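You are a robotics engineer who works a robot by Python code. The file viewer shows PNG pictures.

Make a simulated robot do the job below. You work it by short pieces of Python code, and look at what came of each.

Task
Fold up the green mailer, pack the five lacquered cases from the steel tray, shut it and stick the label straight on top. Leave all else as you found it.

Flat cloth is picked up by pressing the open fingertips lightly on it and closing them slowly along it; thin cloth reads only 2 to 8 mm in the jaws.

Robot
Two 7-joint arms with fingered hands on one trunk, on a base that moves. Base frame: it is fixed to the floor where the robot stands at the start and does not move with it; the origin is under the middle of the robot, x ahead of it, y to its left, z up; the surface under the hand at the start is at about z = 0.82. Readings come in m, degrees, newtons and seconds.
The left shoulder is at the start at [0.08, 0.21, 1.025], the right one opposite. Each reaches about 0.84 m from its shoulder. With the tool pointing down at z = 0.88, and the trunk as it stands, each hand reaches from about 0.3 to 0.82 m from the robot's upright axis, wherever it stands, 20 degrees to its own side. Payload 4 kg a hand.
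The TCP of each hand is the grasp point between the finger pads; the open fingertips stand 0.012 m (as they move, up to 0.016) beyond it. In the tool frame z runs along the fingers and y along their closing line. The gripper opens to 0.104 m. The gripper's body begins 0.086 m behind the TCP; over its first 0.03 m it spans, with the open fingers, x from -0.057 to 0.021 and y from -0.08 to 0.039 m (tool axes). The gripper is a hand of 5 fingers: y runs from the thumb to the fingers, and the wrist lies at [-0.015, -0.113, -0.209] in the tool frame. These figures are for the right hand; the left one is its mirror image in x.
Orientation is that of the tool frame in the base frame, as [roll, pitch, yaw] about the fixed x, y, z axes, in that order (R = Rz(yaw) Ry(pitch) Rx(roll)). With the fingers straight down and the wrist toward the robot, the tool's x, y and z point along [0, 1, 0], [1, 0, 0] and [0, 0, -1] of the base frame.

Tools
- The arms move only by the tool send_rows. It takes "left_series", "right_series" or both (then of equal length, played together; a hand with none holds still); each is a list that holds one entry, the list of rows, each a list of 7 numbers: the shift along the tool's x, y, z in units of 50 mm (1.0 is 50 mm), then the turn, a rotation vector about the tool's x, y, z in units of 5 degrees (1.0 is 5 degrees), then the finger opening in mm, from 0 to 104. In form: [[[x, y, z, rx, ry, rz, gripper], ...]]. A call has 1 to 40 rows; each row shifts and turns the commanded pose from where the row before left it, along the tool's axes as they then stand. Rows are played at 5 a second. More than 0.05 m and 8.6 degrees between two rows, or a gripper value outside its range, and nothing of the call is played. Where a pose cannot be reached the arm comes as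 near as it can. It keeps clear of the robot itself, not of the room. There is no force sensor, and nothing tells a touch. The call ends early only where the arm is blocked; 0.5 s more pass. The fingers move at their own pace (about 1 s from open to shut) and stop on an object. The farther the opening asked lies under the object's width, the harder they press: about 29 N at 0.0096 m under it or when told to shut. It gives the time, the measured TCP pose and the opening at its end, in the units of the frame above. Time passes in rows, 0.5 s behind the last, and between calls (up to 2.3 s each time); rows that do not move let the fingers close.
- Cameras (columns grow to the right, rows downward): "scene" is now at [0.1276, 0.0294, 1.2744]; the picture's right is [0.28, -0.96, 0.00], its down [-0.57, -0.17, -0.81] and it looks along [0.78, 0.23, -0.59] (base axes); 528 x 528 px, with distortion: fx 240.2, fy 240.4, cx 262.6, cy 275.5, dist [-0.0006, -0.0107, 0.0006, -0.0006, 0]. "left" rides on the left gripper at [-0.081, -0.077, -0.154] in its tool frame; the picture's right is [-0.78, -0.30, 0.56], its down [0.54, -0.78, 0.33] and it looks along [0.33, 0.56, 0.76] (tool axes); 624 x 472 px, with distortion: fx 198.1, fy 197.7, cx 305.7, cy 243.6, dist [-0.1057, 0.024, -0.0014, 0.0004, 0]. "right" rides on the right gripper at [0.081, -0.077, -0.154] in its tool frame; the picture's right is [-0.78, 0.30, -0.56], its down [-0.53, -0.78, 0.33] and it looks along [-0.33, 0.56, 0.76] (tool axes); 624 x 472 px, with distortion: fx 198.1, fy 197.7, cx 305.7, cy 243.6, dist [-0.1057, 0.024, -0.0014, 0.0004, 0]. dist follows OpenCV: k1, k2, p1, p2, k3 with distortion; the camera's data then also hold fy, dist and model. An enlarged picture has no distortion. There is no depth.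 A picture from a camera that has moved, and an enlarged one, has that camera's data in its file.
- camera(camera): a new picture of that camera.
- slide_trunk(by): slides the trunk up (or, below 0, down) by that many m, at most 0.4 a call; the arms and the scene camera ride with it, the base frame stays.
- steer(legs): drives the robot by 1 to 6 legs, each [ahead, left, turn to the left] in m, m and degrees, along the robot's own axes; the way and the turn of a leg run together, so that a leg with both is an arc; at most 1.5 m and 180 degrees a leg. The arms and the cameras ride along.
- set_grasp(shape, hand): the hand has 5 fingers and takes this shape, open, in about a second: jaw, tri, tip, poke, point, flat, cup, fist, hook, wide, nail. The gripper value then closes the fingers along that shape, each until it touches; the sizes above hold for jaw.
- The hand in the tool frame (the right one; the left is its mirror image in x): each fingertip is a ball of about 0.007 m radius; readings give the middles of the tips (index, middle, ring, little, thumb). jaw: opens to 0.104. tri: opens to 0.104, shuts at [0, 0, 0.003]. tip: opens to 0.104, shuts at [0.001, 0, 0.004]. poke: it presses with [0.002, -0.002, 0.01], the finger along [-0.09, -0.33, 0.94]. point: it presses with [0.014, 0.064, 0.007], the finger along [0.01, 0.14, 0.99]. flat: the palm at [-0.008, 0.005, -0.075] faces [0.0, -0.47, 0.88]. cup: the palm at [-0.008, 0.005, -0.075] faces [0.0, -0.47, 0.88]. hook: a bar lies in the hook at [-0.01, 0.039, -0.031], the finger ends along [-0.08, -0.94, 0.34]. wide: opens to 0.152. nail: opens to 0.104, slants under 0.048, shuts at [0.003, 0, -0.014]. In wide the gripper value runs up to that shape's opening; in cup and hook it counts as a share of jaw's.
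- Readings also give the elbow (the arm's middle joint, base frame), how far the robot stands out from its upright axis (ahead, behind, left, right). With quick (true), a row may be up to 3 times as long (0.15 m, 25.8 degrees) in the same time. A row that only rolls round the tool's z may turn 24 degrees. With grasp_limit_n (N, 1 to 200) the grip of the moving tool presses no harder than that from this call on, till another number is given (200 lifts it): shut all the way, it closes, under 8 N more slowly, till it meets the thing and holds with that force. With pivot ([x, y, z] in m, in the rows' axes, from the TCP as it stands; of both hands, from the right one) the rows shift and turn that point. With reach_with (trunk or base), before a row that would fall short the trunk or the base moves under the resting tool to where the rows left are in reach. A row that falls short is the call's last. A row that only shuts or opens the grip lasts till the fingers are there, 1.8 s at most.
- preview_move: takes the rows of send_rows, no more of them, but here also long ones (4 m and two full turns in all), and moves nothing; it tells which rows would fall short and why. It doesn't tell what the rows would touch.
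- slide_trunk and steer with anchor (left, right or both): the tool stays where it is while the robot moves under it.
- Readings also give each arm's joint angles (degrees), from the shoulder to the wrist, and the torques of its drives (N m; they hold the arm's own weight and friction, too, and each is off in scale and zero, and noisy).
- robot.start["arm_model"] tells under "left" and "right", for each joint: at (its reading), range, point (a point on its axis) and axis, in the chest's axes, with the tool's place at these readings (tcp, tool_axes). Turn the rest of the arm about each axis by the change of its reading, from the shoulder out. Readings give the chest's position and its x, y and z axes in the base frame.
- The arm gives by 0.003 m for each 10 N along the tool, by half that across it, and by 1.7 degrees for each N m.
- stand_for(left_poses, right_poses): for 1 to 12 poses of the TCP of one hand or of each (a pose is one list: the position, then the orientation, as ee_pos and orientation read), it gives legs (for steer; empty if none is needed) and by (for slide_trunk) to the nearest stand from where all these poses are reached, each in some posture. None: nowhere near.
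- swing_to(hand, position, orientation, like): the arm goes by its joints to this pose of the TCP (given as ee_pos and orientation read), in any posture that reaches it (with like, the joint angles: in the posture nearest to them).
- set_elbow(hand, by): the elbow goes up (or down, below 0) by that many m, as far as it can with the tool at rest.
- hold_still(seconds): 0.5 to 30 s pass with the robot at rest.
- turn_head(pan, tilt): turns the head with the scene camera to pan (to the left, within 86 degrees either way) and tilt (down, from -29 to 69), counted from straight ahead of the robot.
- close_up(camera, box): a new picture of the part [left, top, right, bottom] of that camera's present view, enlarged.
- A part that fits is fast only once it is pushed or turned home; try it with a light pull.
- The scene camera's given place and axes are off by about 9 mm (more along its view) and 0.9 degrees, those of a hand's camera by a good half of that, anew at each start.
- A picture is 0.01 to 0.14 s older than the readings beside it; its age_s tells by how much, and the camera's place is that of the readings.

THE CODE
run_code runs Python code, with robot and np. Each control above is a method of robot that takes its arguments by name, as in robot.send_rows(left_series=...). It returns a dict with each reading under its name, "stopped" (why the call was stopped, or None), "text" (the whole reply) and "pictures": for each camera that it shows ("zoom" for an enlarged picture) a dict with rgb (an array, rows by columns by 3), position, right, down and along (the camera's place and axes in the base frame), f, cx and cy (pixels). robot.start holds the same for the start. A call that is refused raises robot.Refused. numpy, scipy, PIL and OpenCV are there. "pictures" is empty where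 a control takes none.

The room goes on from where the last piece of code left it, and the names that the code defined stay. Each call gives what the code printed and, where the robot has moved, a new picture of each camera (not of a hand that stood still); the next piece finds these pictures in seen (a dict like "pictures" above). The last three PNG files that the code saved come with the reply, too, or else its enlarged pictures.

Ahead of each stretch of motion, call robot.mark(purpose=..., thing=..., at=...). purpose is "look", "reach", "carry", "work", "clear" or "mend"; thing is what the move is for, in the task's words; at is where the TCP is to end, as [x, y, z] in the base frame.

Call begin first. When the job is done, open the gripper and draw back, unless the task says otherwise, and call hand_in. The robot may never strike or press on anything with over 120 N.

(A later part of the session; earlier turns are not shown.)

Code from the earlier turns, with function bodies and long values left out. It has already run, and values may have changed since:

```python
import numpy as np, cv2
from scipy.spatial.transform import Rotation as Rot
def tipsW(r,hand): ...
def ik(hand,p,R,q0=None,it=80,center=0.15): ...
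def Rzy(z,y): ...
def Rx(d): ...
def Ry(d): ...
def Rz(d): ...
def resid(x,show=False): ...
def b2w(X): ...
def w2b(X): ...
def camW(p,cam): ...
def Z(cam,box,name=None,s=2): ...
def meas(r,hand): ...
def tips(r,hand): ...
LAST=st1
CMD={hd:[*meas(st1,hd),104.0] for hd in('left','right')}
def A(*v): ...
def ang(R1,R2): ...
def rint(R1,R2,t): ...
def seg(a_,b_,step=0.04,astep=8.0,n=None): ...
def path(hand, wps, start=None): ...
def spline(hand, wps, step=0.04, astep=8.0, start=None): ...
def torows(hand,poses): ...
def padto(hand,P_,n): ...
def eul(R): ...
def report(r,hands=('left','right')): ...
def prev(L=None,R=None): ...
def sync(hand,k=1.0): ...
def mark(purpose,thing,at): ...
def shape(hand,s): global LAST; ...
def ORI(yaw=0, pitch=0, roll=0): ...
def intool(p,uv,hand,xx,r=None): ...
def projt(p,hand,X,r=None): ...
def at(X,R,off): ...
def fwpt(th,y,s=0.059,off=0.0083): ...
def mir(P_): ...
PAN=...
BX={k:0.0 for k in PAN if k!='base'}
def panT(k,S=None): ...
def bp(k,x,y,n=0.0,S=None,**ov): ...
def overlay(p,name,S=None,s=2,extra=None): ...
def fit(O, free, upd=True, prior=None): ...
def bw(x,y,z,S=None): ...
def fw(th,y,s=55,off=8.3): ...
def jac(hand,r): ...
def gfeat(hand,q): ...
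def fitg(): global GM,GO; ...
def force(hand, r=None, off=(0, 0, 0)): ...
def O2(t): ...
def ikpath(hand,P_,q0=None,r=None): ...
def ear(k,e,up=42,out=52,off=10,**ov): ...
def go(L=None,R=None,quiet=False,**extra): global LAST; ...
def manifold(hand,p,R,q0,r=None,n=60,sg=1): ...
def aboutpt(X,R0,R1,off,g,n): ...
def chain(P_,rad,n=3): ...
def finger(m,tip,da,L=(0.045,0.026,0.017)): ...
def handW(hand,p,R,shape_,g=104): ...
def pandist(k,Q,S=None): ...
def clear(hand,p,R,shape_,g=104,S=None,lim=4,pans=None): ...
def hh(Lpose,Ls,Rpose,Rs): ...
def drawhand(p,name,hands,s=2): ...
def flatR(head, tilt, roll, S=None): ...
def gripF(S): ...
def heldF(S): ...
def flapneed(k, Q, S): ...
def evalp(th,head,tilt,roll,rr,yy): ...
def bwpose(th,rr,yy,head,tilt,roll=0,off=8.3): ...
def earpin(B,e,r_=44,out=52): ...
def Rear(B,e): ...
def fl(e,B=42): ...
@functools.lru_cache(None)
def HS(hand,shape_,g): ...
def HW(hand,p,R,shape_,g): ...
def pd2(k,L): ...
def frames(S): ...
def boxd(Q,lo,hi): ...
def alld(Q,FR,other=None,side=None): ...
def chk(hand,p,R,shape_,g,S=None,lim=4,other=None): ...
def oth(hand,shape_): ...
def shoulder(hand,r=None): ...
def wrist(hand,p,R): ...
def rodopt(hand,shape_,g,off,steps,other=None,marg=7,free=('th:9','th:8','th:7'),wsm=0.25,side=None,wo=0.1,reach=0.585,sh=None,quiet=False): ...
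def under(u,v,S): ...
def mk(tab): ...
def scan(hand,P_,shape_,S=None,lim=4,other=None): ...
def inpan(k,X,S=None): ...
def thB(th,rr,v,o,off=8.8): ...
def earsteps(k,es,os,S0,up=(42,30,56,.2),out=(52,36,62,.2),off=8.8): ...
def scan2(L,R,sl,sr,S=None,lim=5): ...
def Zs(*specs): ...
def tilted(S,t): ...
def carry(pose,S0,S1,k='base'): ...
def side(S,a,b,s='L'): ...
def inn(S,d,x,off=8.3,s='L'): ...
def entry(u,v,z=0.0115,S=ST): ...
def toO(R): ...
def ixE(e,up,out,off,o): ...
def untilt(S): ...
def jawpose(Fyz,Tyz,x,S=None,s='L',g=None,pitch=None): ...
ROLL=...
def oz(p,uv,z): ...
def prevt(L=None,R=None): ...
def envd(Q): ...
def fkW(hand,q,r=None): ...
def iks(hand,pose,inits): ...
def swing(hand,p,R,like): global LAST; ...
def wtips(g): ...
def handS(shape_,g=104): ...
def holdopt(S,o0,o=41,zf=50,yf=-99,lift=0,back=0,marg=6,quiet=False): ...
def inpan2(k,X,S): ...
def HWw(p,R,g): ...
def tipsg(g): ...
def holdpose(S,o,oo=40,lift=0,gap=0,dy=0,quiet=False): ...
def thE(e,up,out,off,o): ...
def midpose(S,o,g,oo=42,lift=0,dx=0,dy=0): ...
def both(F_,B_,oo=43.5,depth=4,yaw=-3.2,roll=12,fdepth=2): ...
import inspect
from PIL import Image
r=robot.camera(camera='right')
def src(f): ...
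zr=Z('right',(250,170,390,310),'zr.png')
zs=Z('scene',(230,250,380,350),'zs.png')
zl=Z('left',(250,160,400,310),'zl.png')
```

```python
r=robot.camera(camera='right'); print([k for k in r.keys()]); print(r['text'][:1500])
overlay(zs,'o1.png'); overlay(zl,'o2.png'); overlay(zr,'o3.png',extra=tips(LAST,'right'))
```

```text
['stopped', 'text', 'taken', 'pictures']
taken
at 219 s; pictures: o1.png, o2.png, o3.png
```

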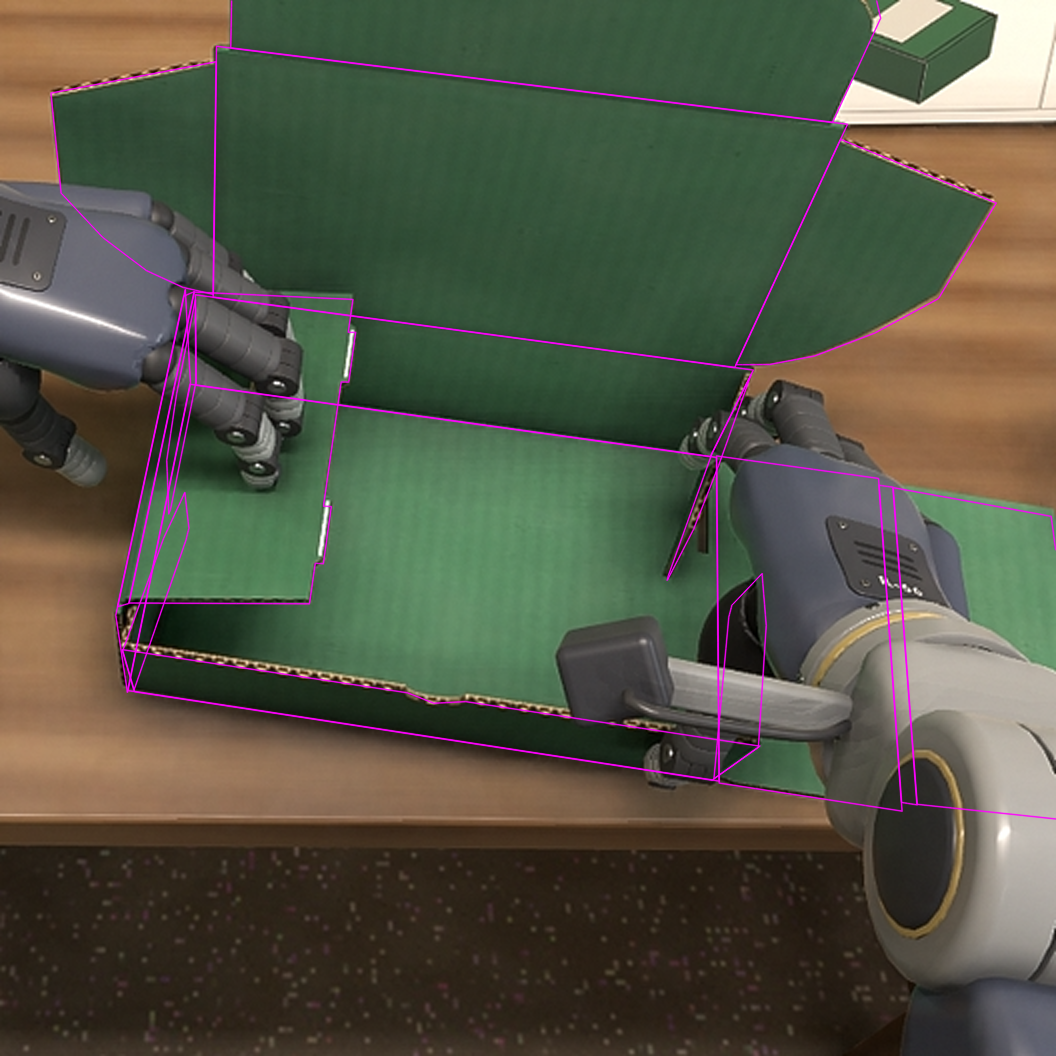

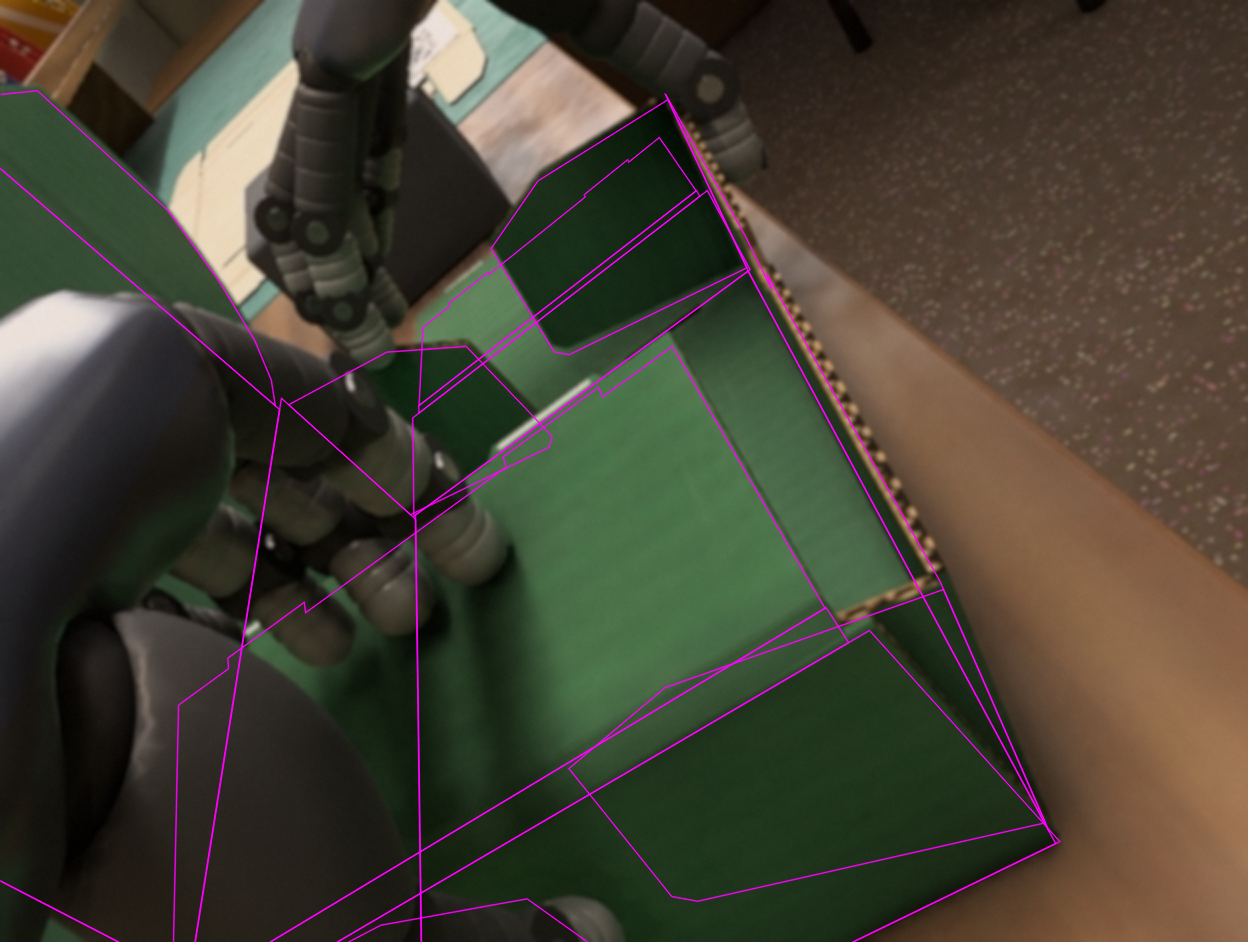

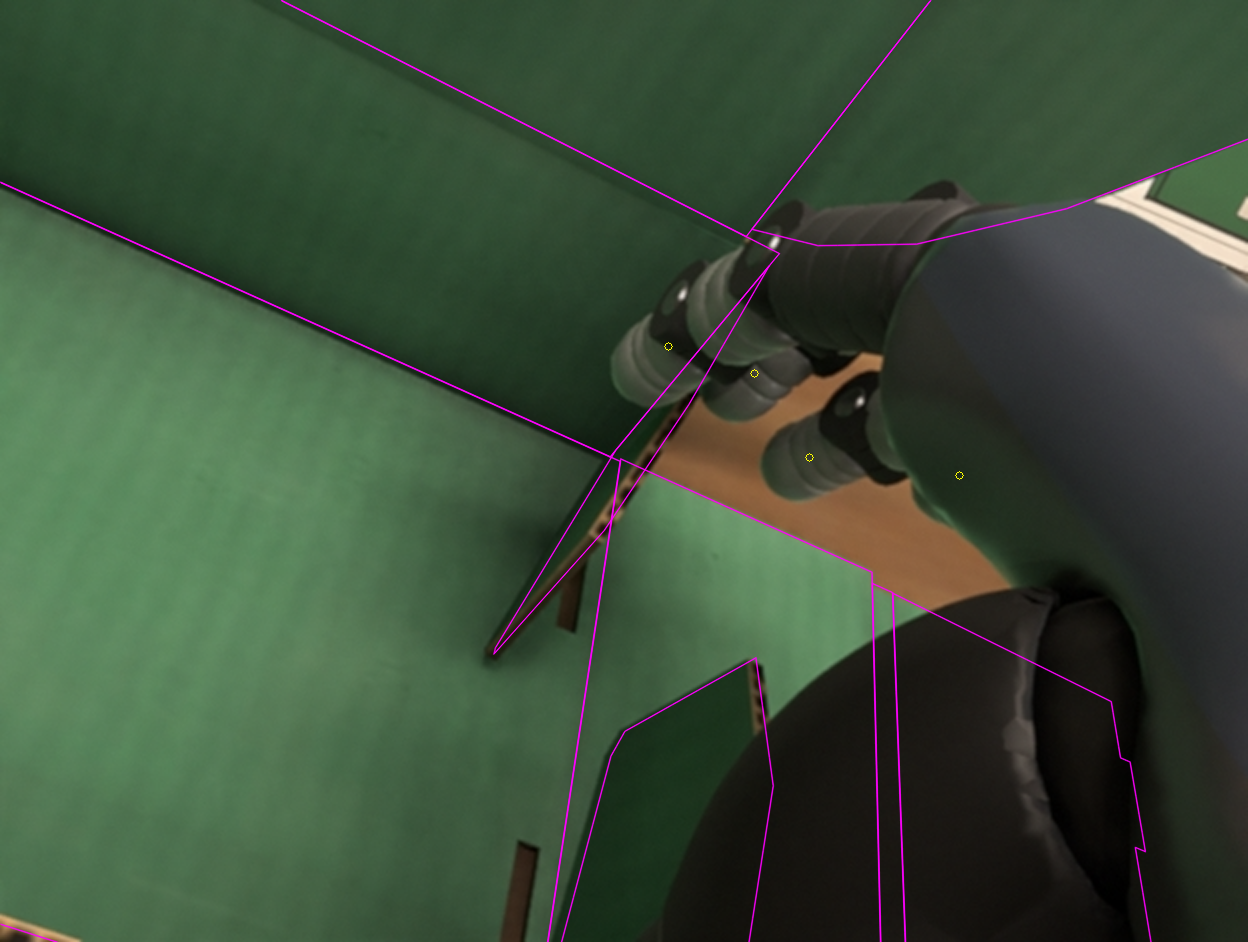

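```python
T=tips(LAST,'right'); print(inpan('eBR',T))
ex_=Rz(BX['yaw'])@A(1,0,0); ey_=Rz(BX['yaw'])@A(0,1,0); ez_=A(0,0,1)
def rotabout(pose,P0,axis,deg):
    Rr=Rot.from_rotvec(np.radians(deg)*axis/np.linalg.norm(axis)).as_matrix()
    return P0+Rr@(pose[0]-P0),Rr@pose[1]
p,R=rotabout(CMD['right'],T[1],T[1]-T[4],-8)
p=p+0.006*ex_-0.0015*ez_
PR=path('right',[(p,R,112,None,4)])+[(p,R,112.)]*2
print(toO(R),prevt(R=PR))
mark('work','green mailer front wall',p)
go(R=PR)
print(inpan('base',tips(LAST,'right')),force('right'),force('left'))
zr,zs,zl=Zs(('right',(250,170,390,310),'zr.png'),('scene',(230,250,380,350),'zs.png'),('left',(250,160,400,310),'zl.png'))
```

```text
[[ 146.3 -160.8    8.9]
 [ 146.4 -153.2   -6.2]
 [ 139.9 -154.5  -23.2]
 [ 156.8 -156.8  -42.3]
 [ 124.5 -288.6  -21.6]]
(np.float64(-15.00691303403856), np.float64(7.579785574948534), np.float64(4.152338321852877)) every row is in reach
right p [-0.057  -0.1609  0.0624] err mm [ 3.8 -1.   9.5] rot [-0.6 -2.2 -0. ] gap 0.1011 q [ 29. -22. -32. 124. -19. -58.  15.] tq [0.6, -1.72, 2.08, -0.03, 0.03, -1.33, 0.03]
[[  27.8  -92.3   66.9]
 [  37.7 -110.4   69.7]
 [  21.8 -126.1   67.4]
 [  18.4 -142.5   81.8]
 [ -78.5  -89.    48.5]] [  1.6   0.7 -15.3] [-0.5  0.5 -2. ]
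at 220 s; pictures: scene, right, zr.png, zs.png, zl.png
```

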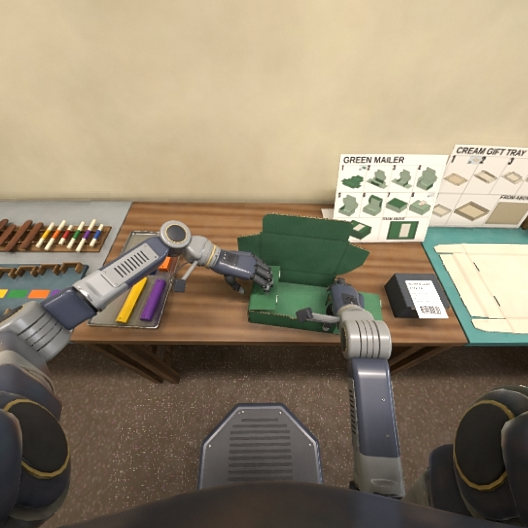

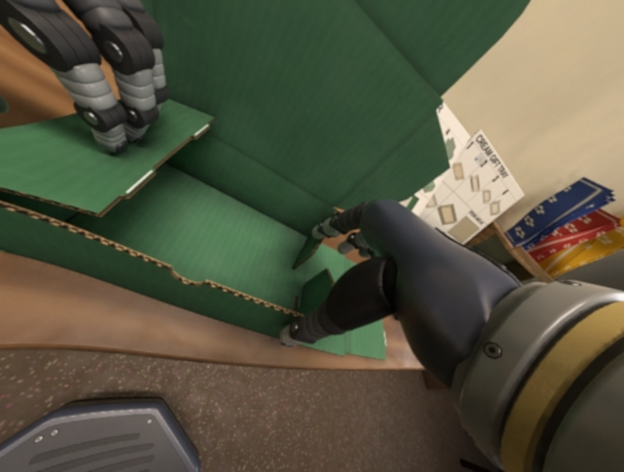

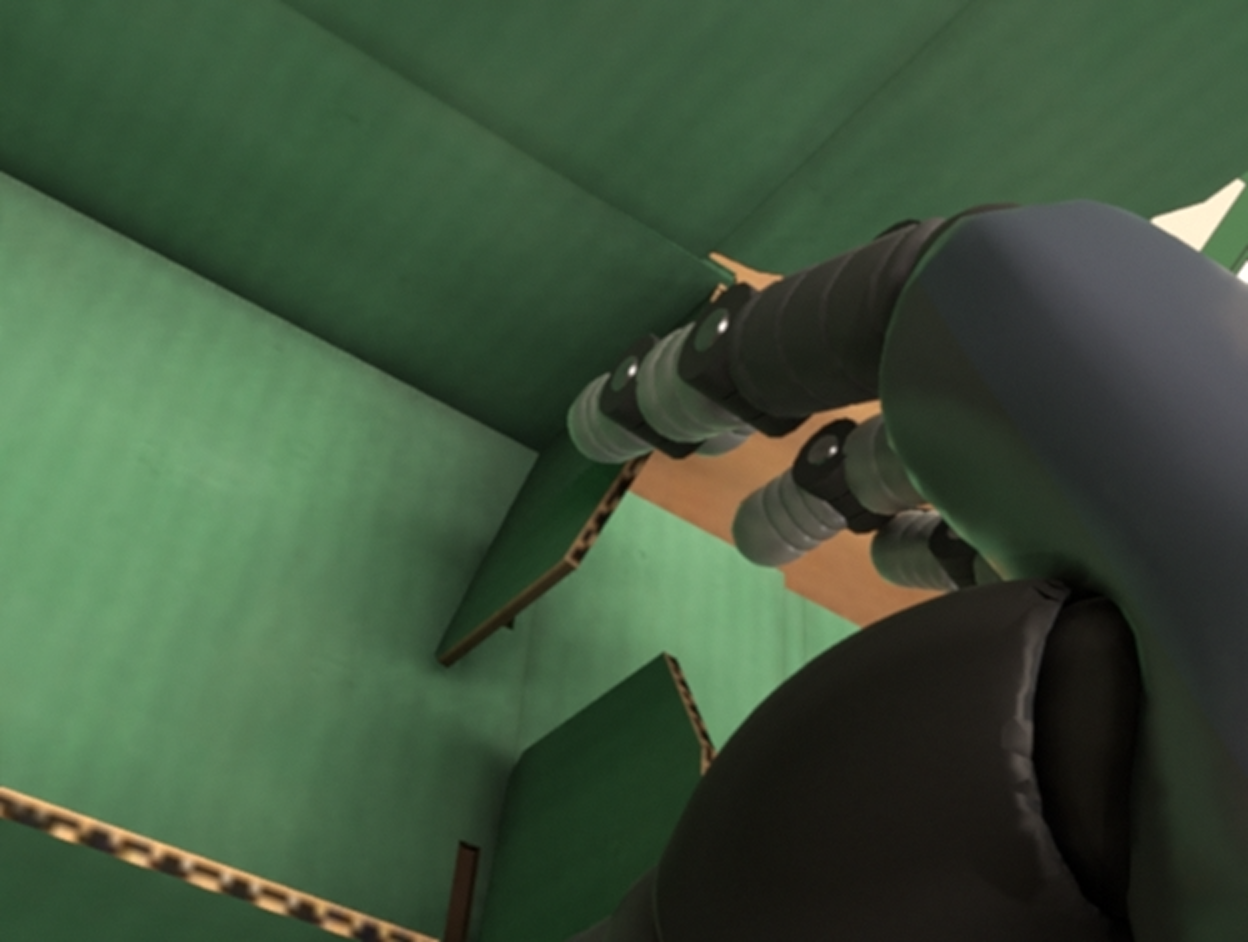

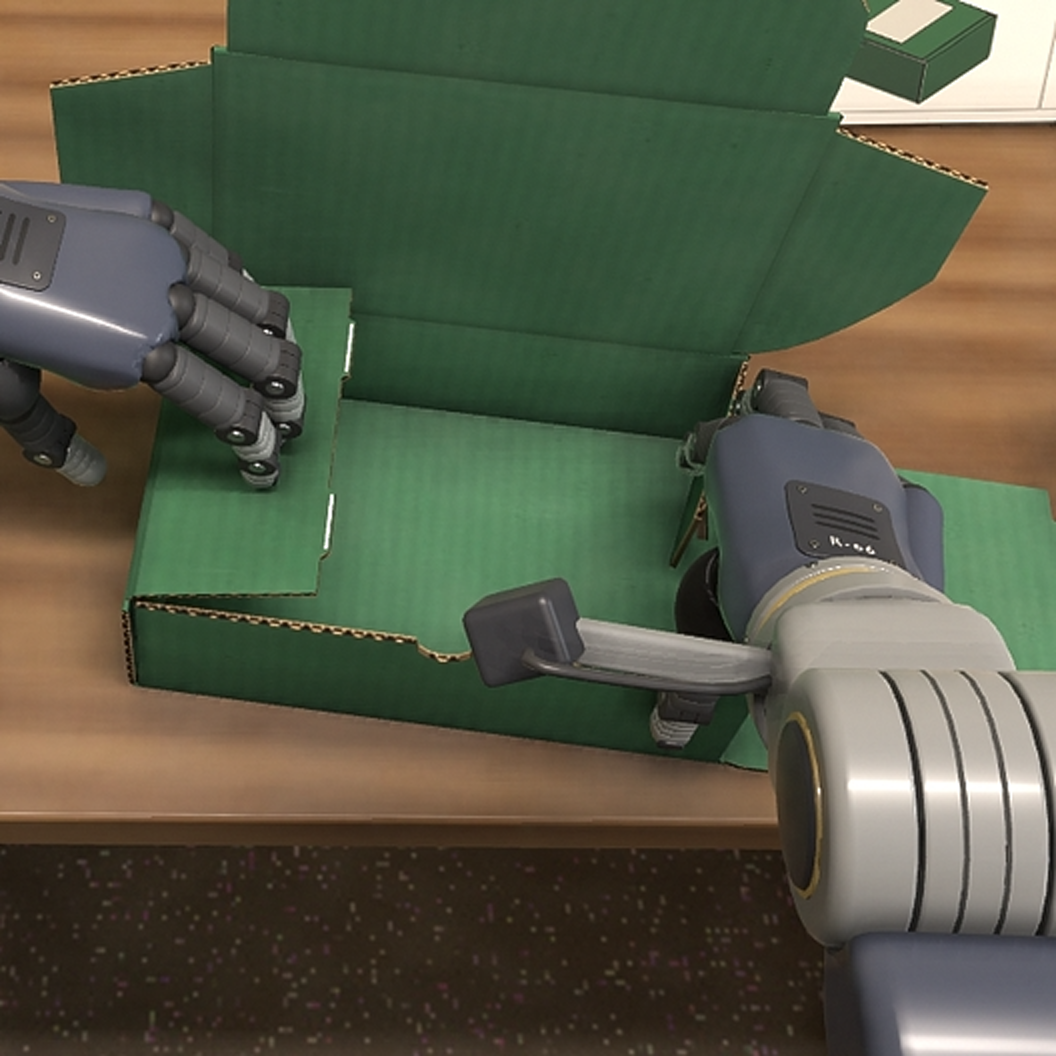

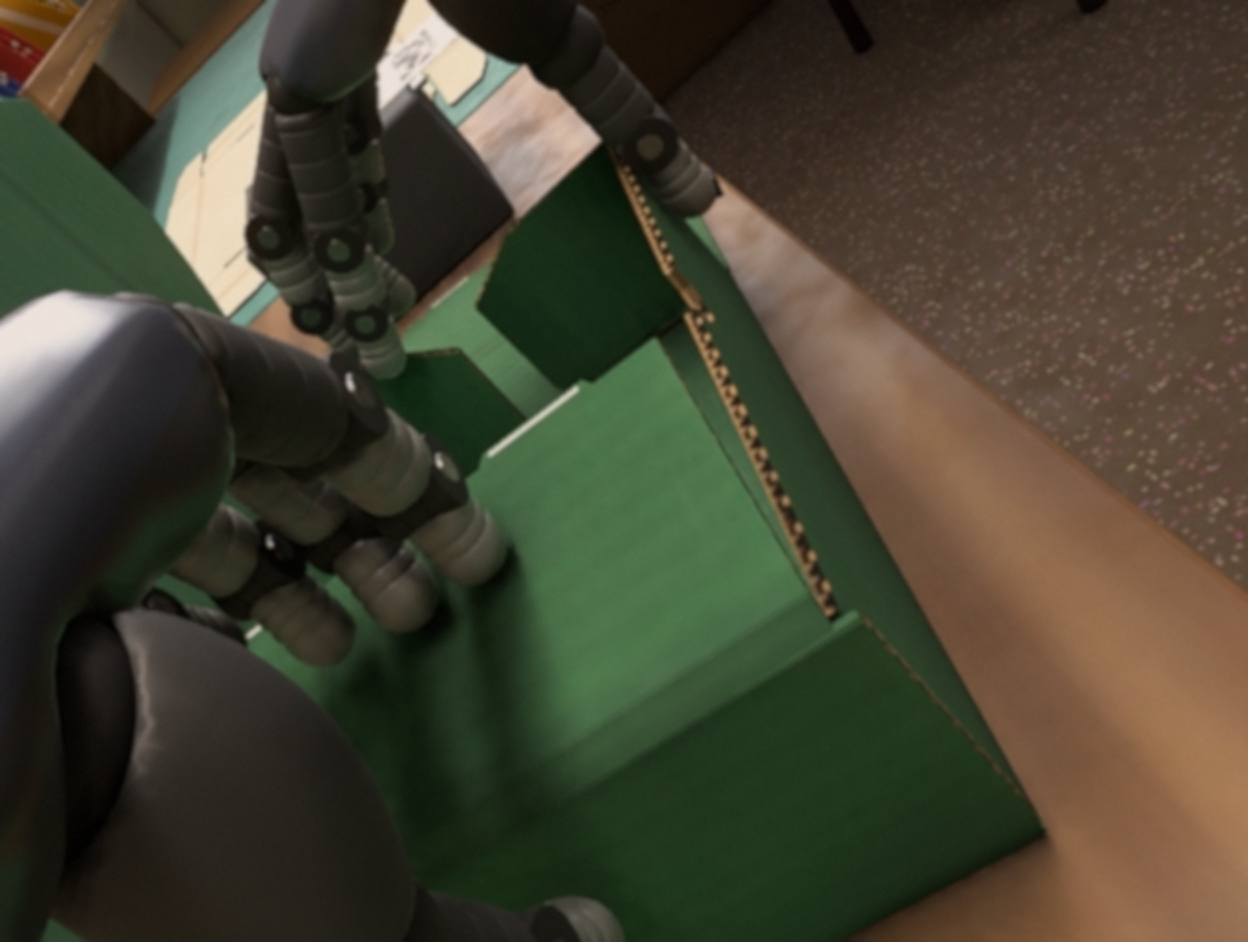

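```python
O=[(zs,(133,684),'base',(-74.7,117.7)),(zs,(720,762),'base',(-74.7,-117.7)),
   (zs,(137,605),'F',(-143,115)),(zs,(418,641),'F',(-143,10.5)),
   (zs,(52,87),'dL',(261.5,167)),(zs,(987,186),'dR',(261.5,-167)),(zs,(213,48),'lid',(289.5,107.5)),(zs,(840,115),'lid',(289.5,-107.5)),
   (zs,(749,355),'B',(144.5,-115)),(zs,(500,415),'base',(74.7,0),(74.7,20)),
   (zs,(317,594),'iL',(-68.4,261)),(zs,(350,289),'iL',(68.4,261)),(zs,(128,600),'sL',(-75.5,188)),
   (zl,(1043,832),'base',(-74.7,117.7)),(zl,(858,614),'sL',(-75.5,188)),(zl,(657,338),'iL',(-68.4,261)),(zl,(688,314),'F',(-143,10.5)),(zl,(612,146),'F',(-143,-115)),
   (zr,(537,452),'B',(74.7,-115)),(zr,(443,662),'eBR',(126.5,-185)),(zr,(571,563),'eBR',(139,-161)),(zr,(668,654),'eFR',(-125.4,-185))]
fit(O,['x','y','yaw','F','B','lid','dL','dR','sL','pL','iL','eBR','eFR'])
overlay(zs,'o1.png'); overlay(zl,'o2.png')
print(inpan('base',tips(LAST,'left')))
```

```text
{'x': -9.8, 'y': -73.4, 'yaw': -8.5, 'F': 91.8, 'B': 106.4, 'lid': -24.5, 'dL': -4.3, 'dR': -3.3, 'sL': 90.1, 'pL': 34.1, 'iL': 43.0, 'eBR': 109.1, 'eFR': 87.0} res mm [ 0.7  1.1  1.1  0.7  0.6  2.5  0.5  1.7 17.1  0.7  0.6  0.6  4.1  1.8  1.7  2.3  1.6  3.8  1.6  8.6  8.6  1.1]
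[[-24.1  75.4  93.1]
 [ -8.2  75.1  92.8]
 [  8.2  76.   97.2]
 [ 24.1  78.  109.2]
 [-17.6 143.5  67.1]]
at 220 s; pictures: o1.png, o2.png
```

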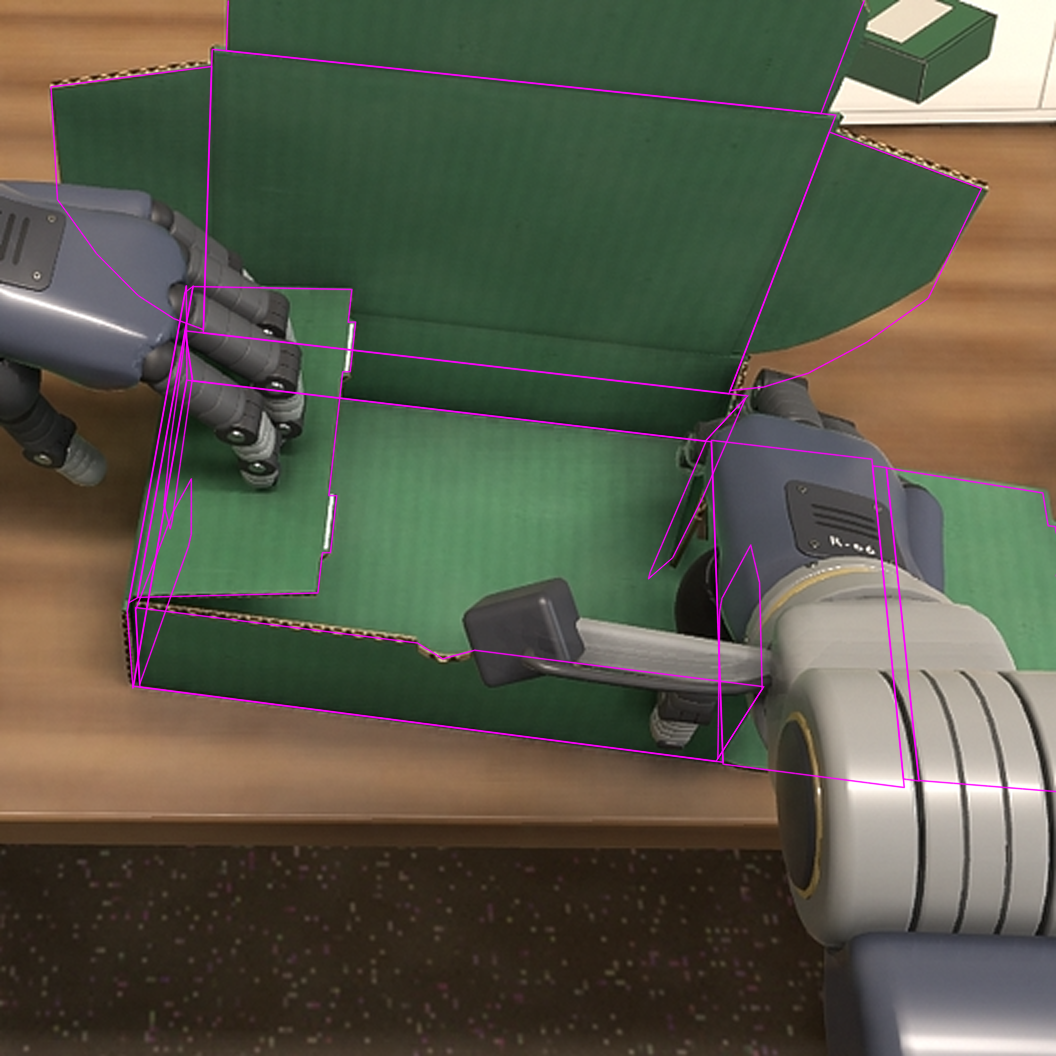

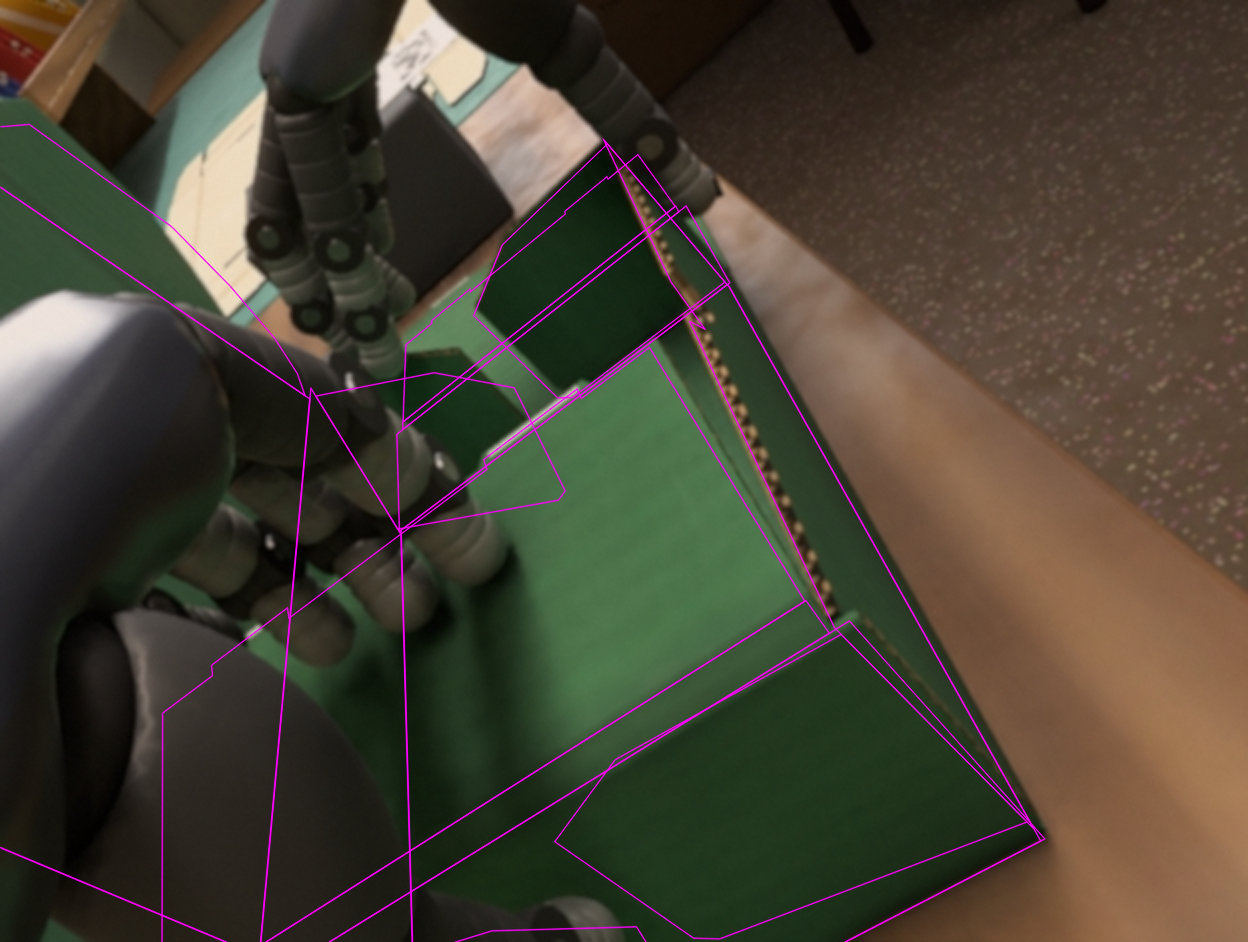

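```python
O[-3]=(zr,(443,662),'eBR',(81,-185)); O[-2]=(zr,(571,563),'eBR',(126.5,-185))
BX.update(B=90,lid=0)
fit(O,['x','y','yaw','F','B','lid','dL','dR','sL','pL','iL','eBR','eFR'])
ex_=Rz(BX['yaw'])@A(1,0,0); ey_=Rz(BX['yaw'])@A(0,1,0)
# roll waypoints
for b,F_,T_ in ROLL:
    w=jawpose(F_,T_,-12)
    S=side(BX,90,b/2)
    print(b,w[0].round(4),np.round(toO(w[1]),1),round(w[2]),chk('left',w[0],w[1],'jaw',w[2],S,lim=6), hh(w,'jaw',(*meas(LAST,'right'),112),'wide'))
print(toO(CMD['left'][1]))
```

```text
{'x': -10.2, 'y': -73.6, 'yaw': -8.7, 'F': 92.1, 'B': 92.0, 'lid': -1.7, 'dL': 0.4, 'dR': -1.0, 'sL': 90.1, 'pL': 30.3, 'iL': 46.7, 'eBR': 104.6, 'eFR': 87.2} res mm [0.8 1.3 0.8 0.7 1.5 0.5 0.5 0.5 1.3 1.1 0.5 0.7 4.1 1.7 1.6 2.1 1.6 3.7 1.5 0.3 1.  0.5]
70 [-0.0057  0.0361  0.0695] [-98.7  41.3   0. ] 85 f1:9-iL -3 138
95 [-0.0073  0.0255  0.0598] [-98.7  31.9   0. ] 64 th:9-sL 5 f1:9-iL -3 135
120 [-0.0074  0.0248  0.0501] [-98.7  17.    0. ] 47 th:9-sL 1 th:5-pL 4 f1:9-iL -3 136
145 [-0.0065  0.0304  0.042 ] [-98.7   2.5   0. ] 32 th:5-sL -1 th:5-pL -0 f1:9-iL -2 133
165 [-0.0055  0.0372  0.038 ] [-98.7  -0.    0. ] 18 f1:9-eFL 2 th:4-sL 1 th:4-pL 1 f1:9-iL -2 137
(np.float64(-99.74609228242142), np.float64(21.600000000000005), np.float64(0.8999999999999949))
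at 220 s; pictures: none, as the robot has not moved
```

```python
W95=jawpose((65,78),(131,53),-12); W120=jawpose((67.5,56.2),(128,38),-12)
for b,w in((95,W95),(120,W120)):
    print(w[0].round(4),np.round(toO(w[1]),1),round(w[2]),chk('left',w[0],w[1],'jaw',w[2],side(BX,90,b/2),lim=6))
Wm=(0.5*(W95[0]+W120[0]),rint(W95[1],W120[1],0.5),0.5*(W95[2]+W120[2]))
PL=spline('left',[W95,Wm],step=0.007)
print(len(PL),prevt(L=PL))
mark('work','green mailer left inner wall',Wm[0])
go(L=PL)
print(inpan('base',tips(LAST,'left')),force('right'),force('left'))
zr,zs,zl=Zs(('right',(20,70,280,270),'zr.png'),('scene',(230,250,380,350),'zs.png'),('left',(230,140,430,340),'zl.png'))
```

```text
[-0.0072  0.0257  0.0685] [-98.7  20.7   0. ] 56 th:9-sL 5 f1:9-iL -3
[-0.0073  0.0253  0.0501] [-98.7  16.7   0. ] 48 th:9-sL 2 th:5-pL 5 f1:9-iL -3
5 every row is in reach
left p [-0.0061  0.0238  0.0609] err mm [ 1.2 -1.7  1.6] rot [-0.6 -0.1  0. ] gap 0.0525 q [ 37.  55. -88.  74. 111. -61. -80.] tq [0.28, 9.84, 2.66, 1.89, 0.38, 0.06, -0.04]
[[-17.2  64.3  66.3]
 [  0.9  64.5  66.1]
 [ 17.1  64.6  70.5]
 [ 32.2  67.5  81.7]
 [-10.8 128.7  44.8]] [  0.9   0.2 -15. ] [-0.5 -0.2 -3.5]
at 222 s; pictures: scene, left, zr.png, zs.png, zl.png
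```

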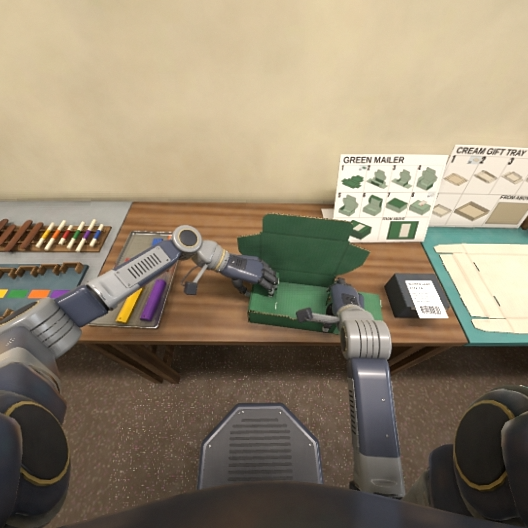

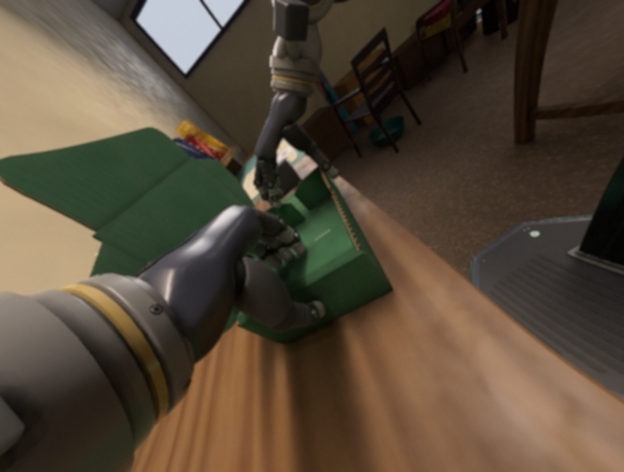

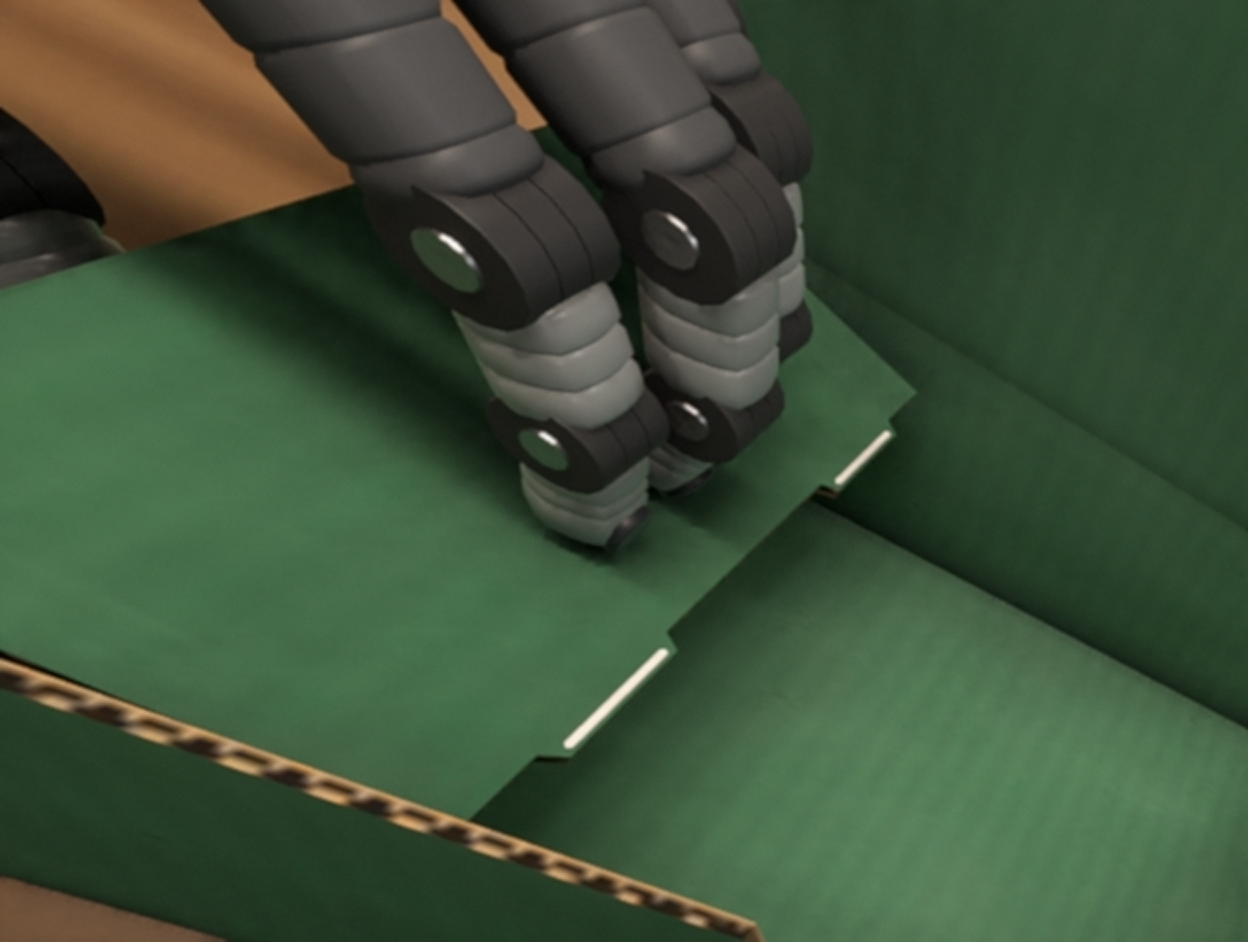

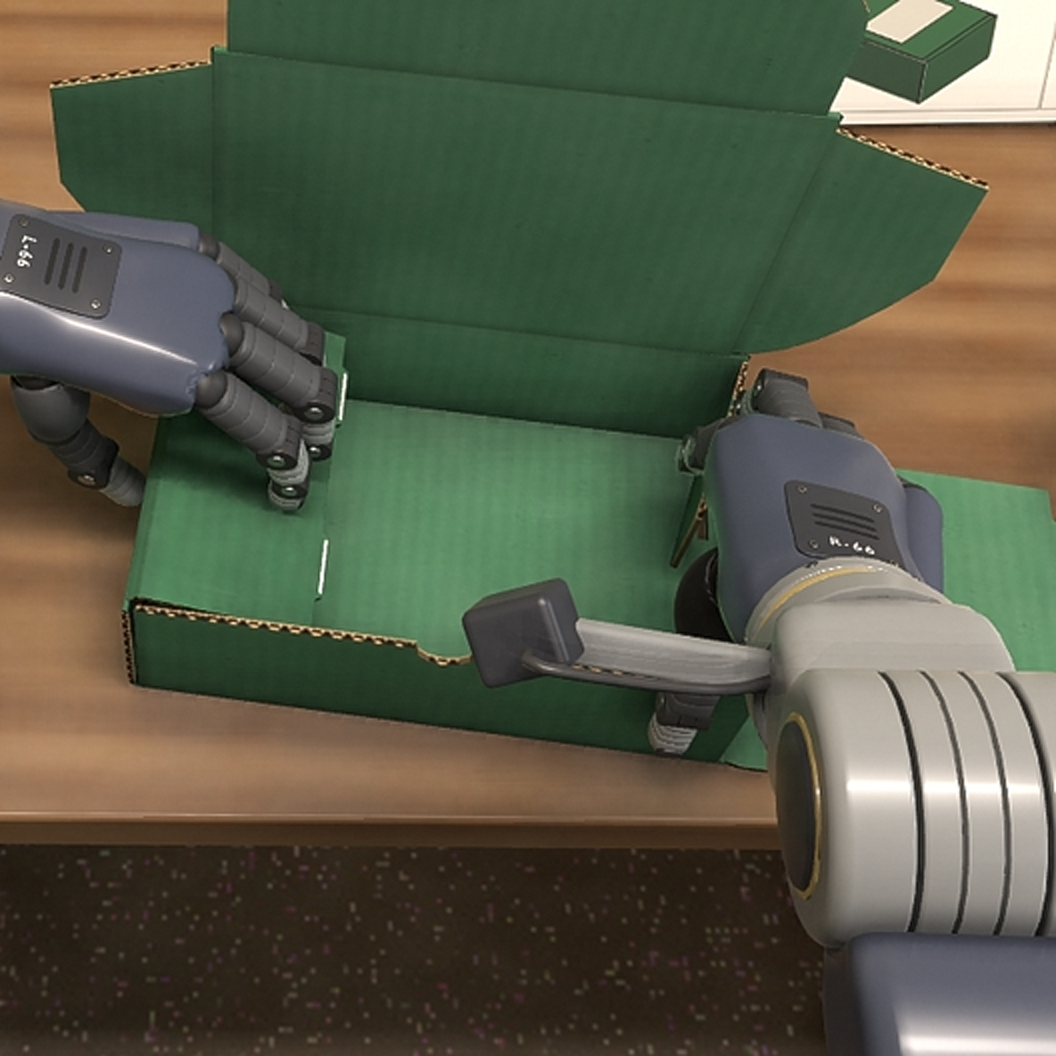

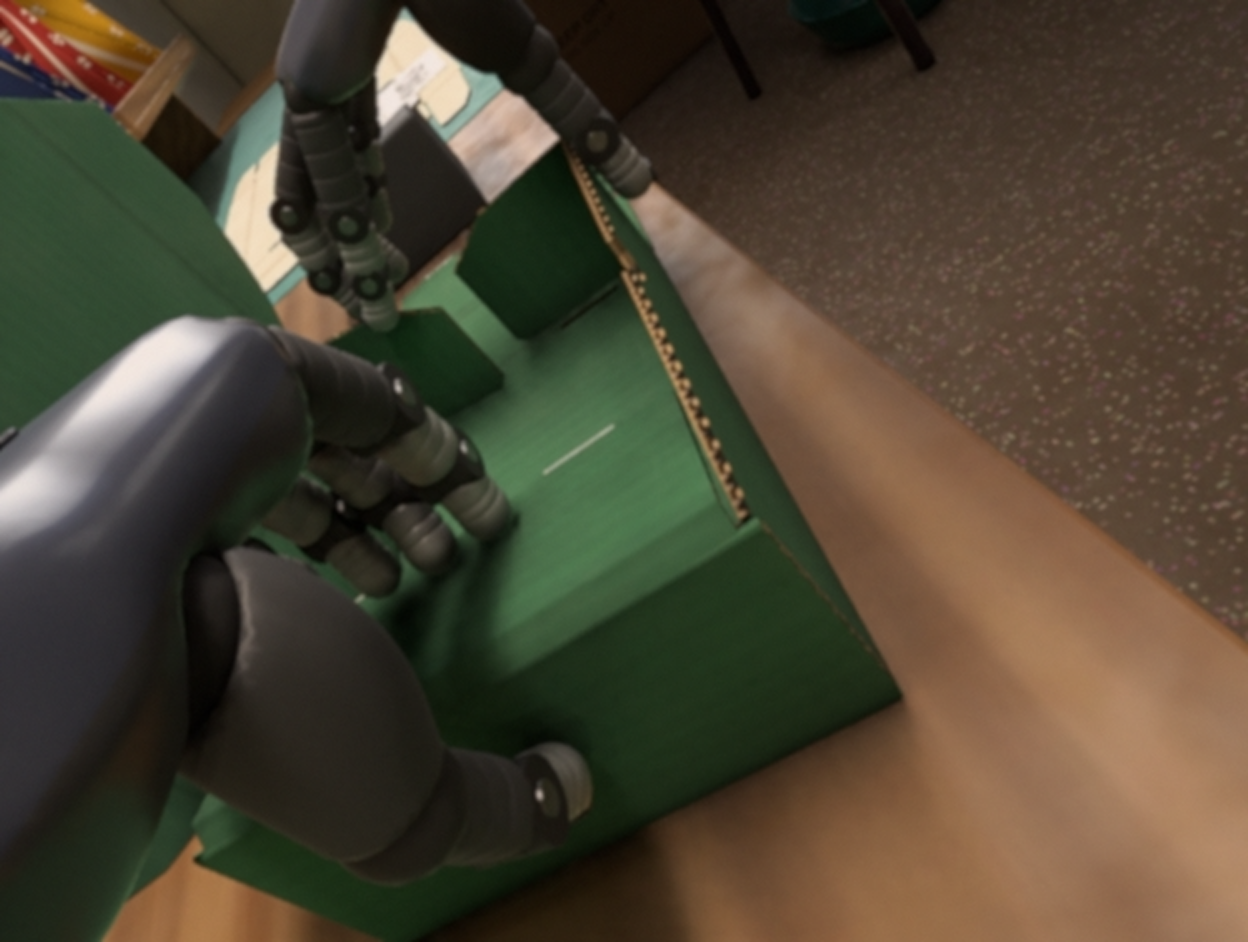

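```python
W120=jawpose((68,56.2),(128.5,38),-12); W145=jawpose((81,40),(128.5,37),-12); W165=jawpose((95,34),(128,34),-12)
PL=spline('left',[W120,W145,W165],step=0.005,astep=4)
print(len(PL),[round(w[2]) for w in PL],prevt(L=PL))
mark('work','green mailer left inner wall',W165[0])
go(L=PL+[PL[-1]]*2)
print(inpan('base',tips(LAST,'left')),force('right'),force('left'))
zr,zs,zl=Zs(('right',(20,70,280,270),'zr.png'),('scene',(230,250,380,350),'zs.png'),('left',(230,140,430,340),'zl.png'))
```

```text
7 [50, 48, 43, 39, 34, 27, 18] every row is in reach
left p [-0.0041  0.0383  0.0375] err mm [1.3 0.3 0.5] rot [-0.3 -0.2  0.1] gap 0.0207 q [ 31.  65. -97.  77. 100. -56. -62.] tq [-1.17, 10.69, 4.45, 2.37, 1.05, 0.87, 0.04]
[[-16.6  97.5  32.2]
 [  0.6  96.6  33.6]
 [ 16.5  93.4  35.6]
 [ 31.6  96.9  47.9]
 [-11.3 124.   34.5]] [  1.8   1.3 -15.9] [-0.3 -4.3 -0.6]
at 225 s; pictures: scene, left, zr.png, zs.png, zl.png
```

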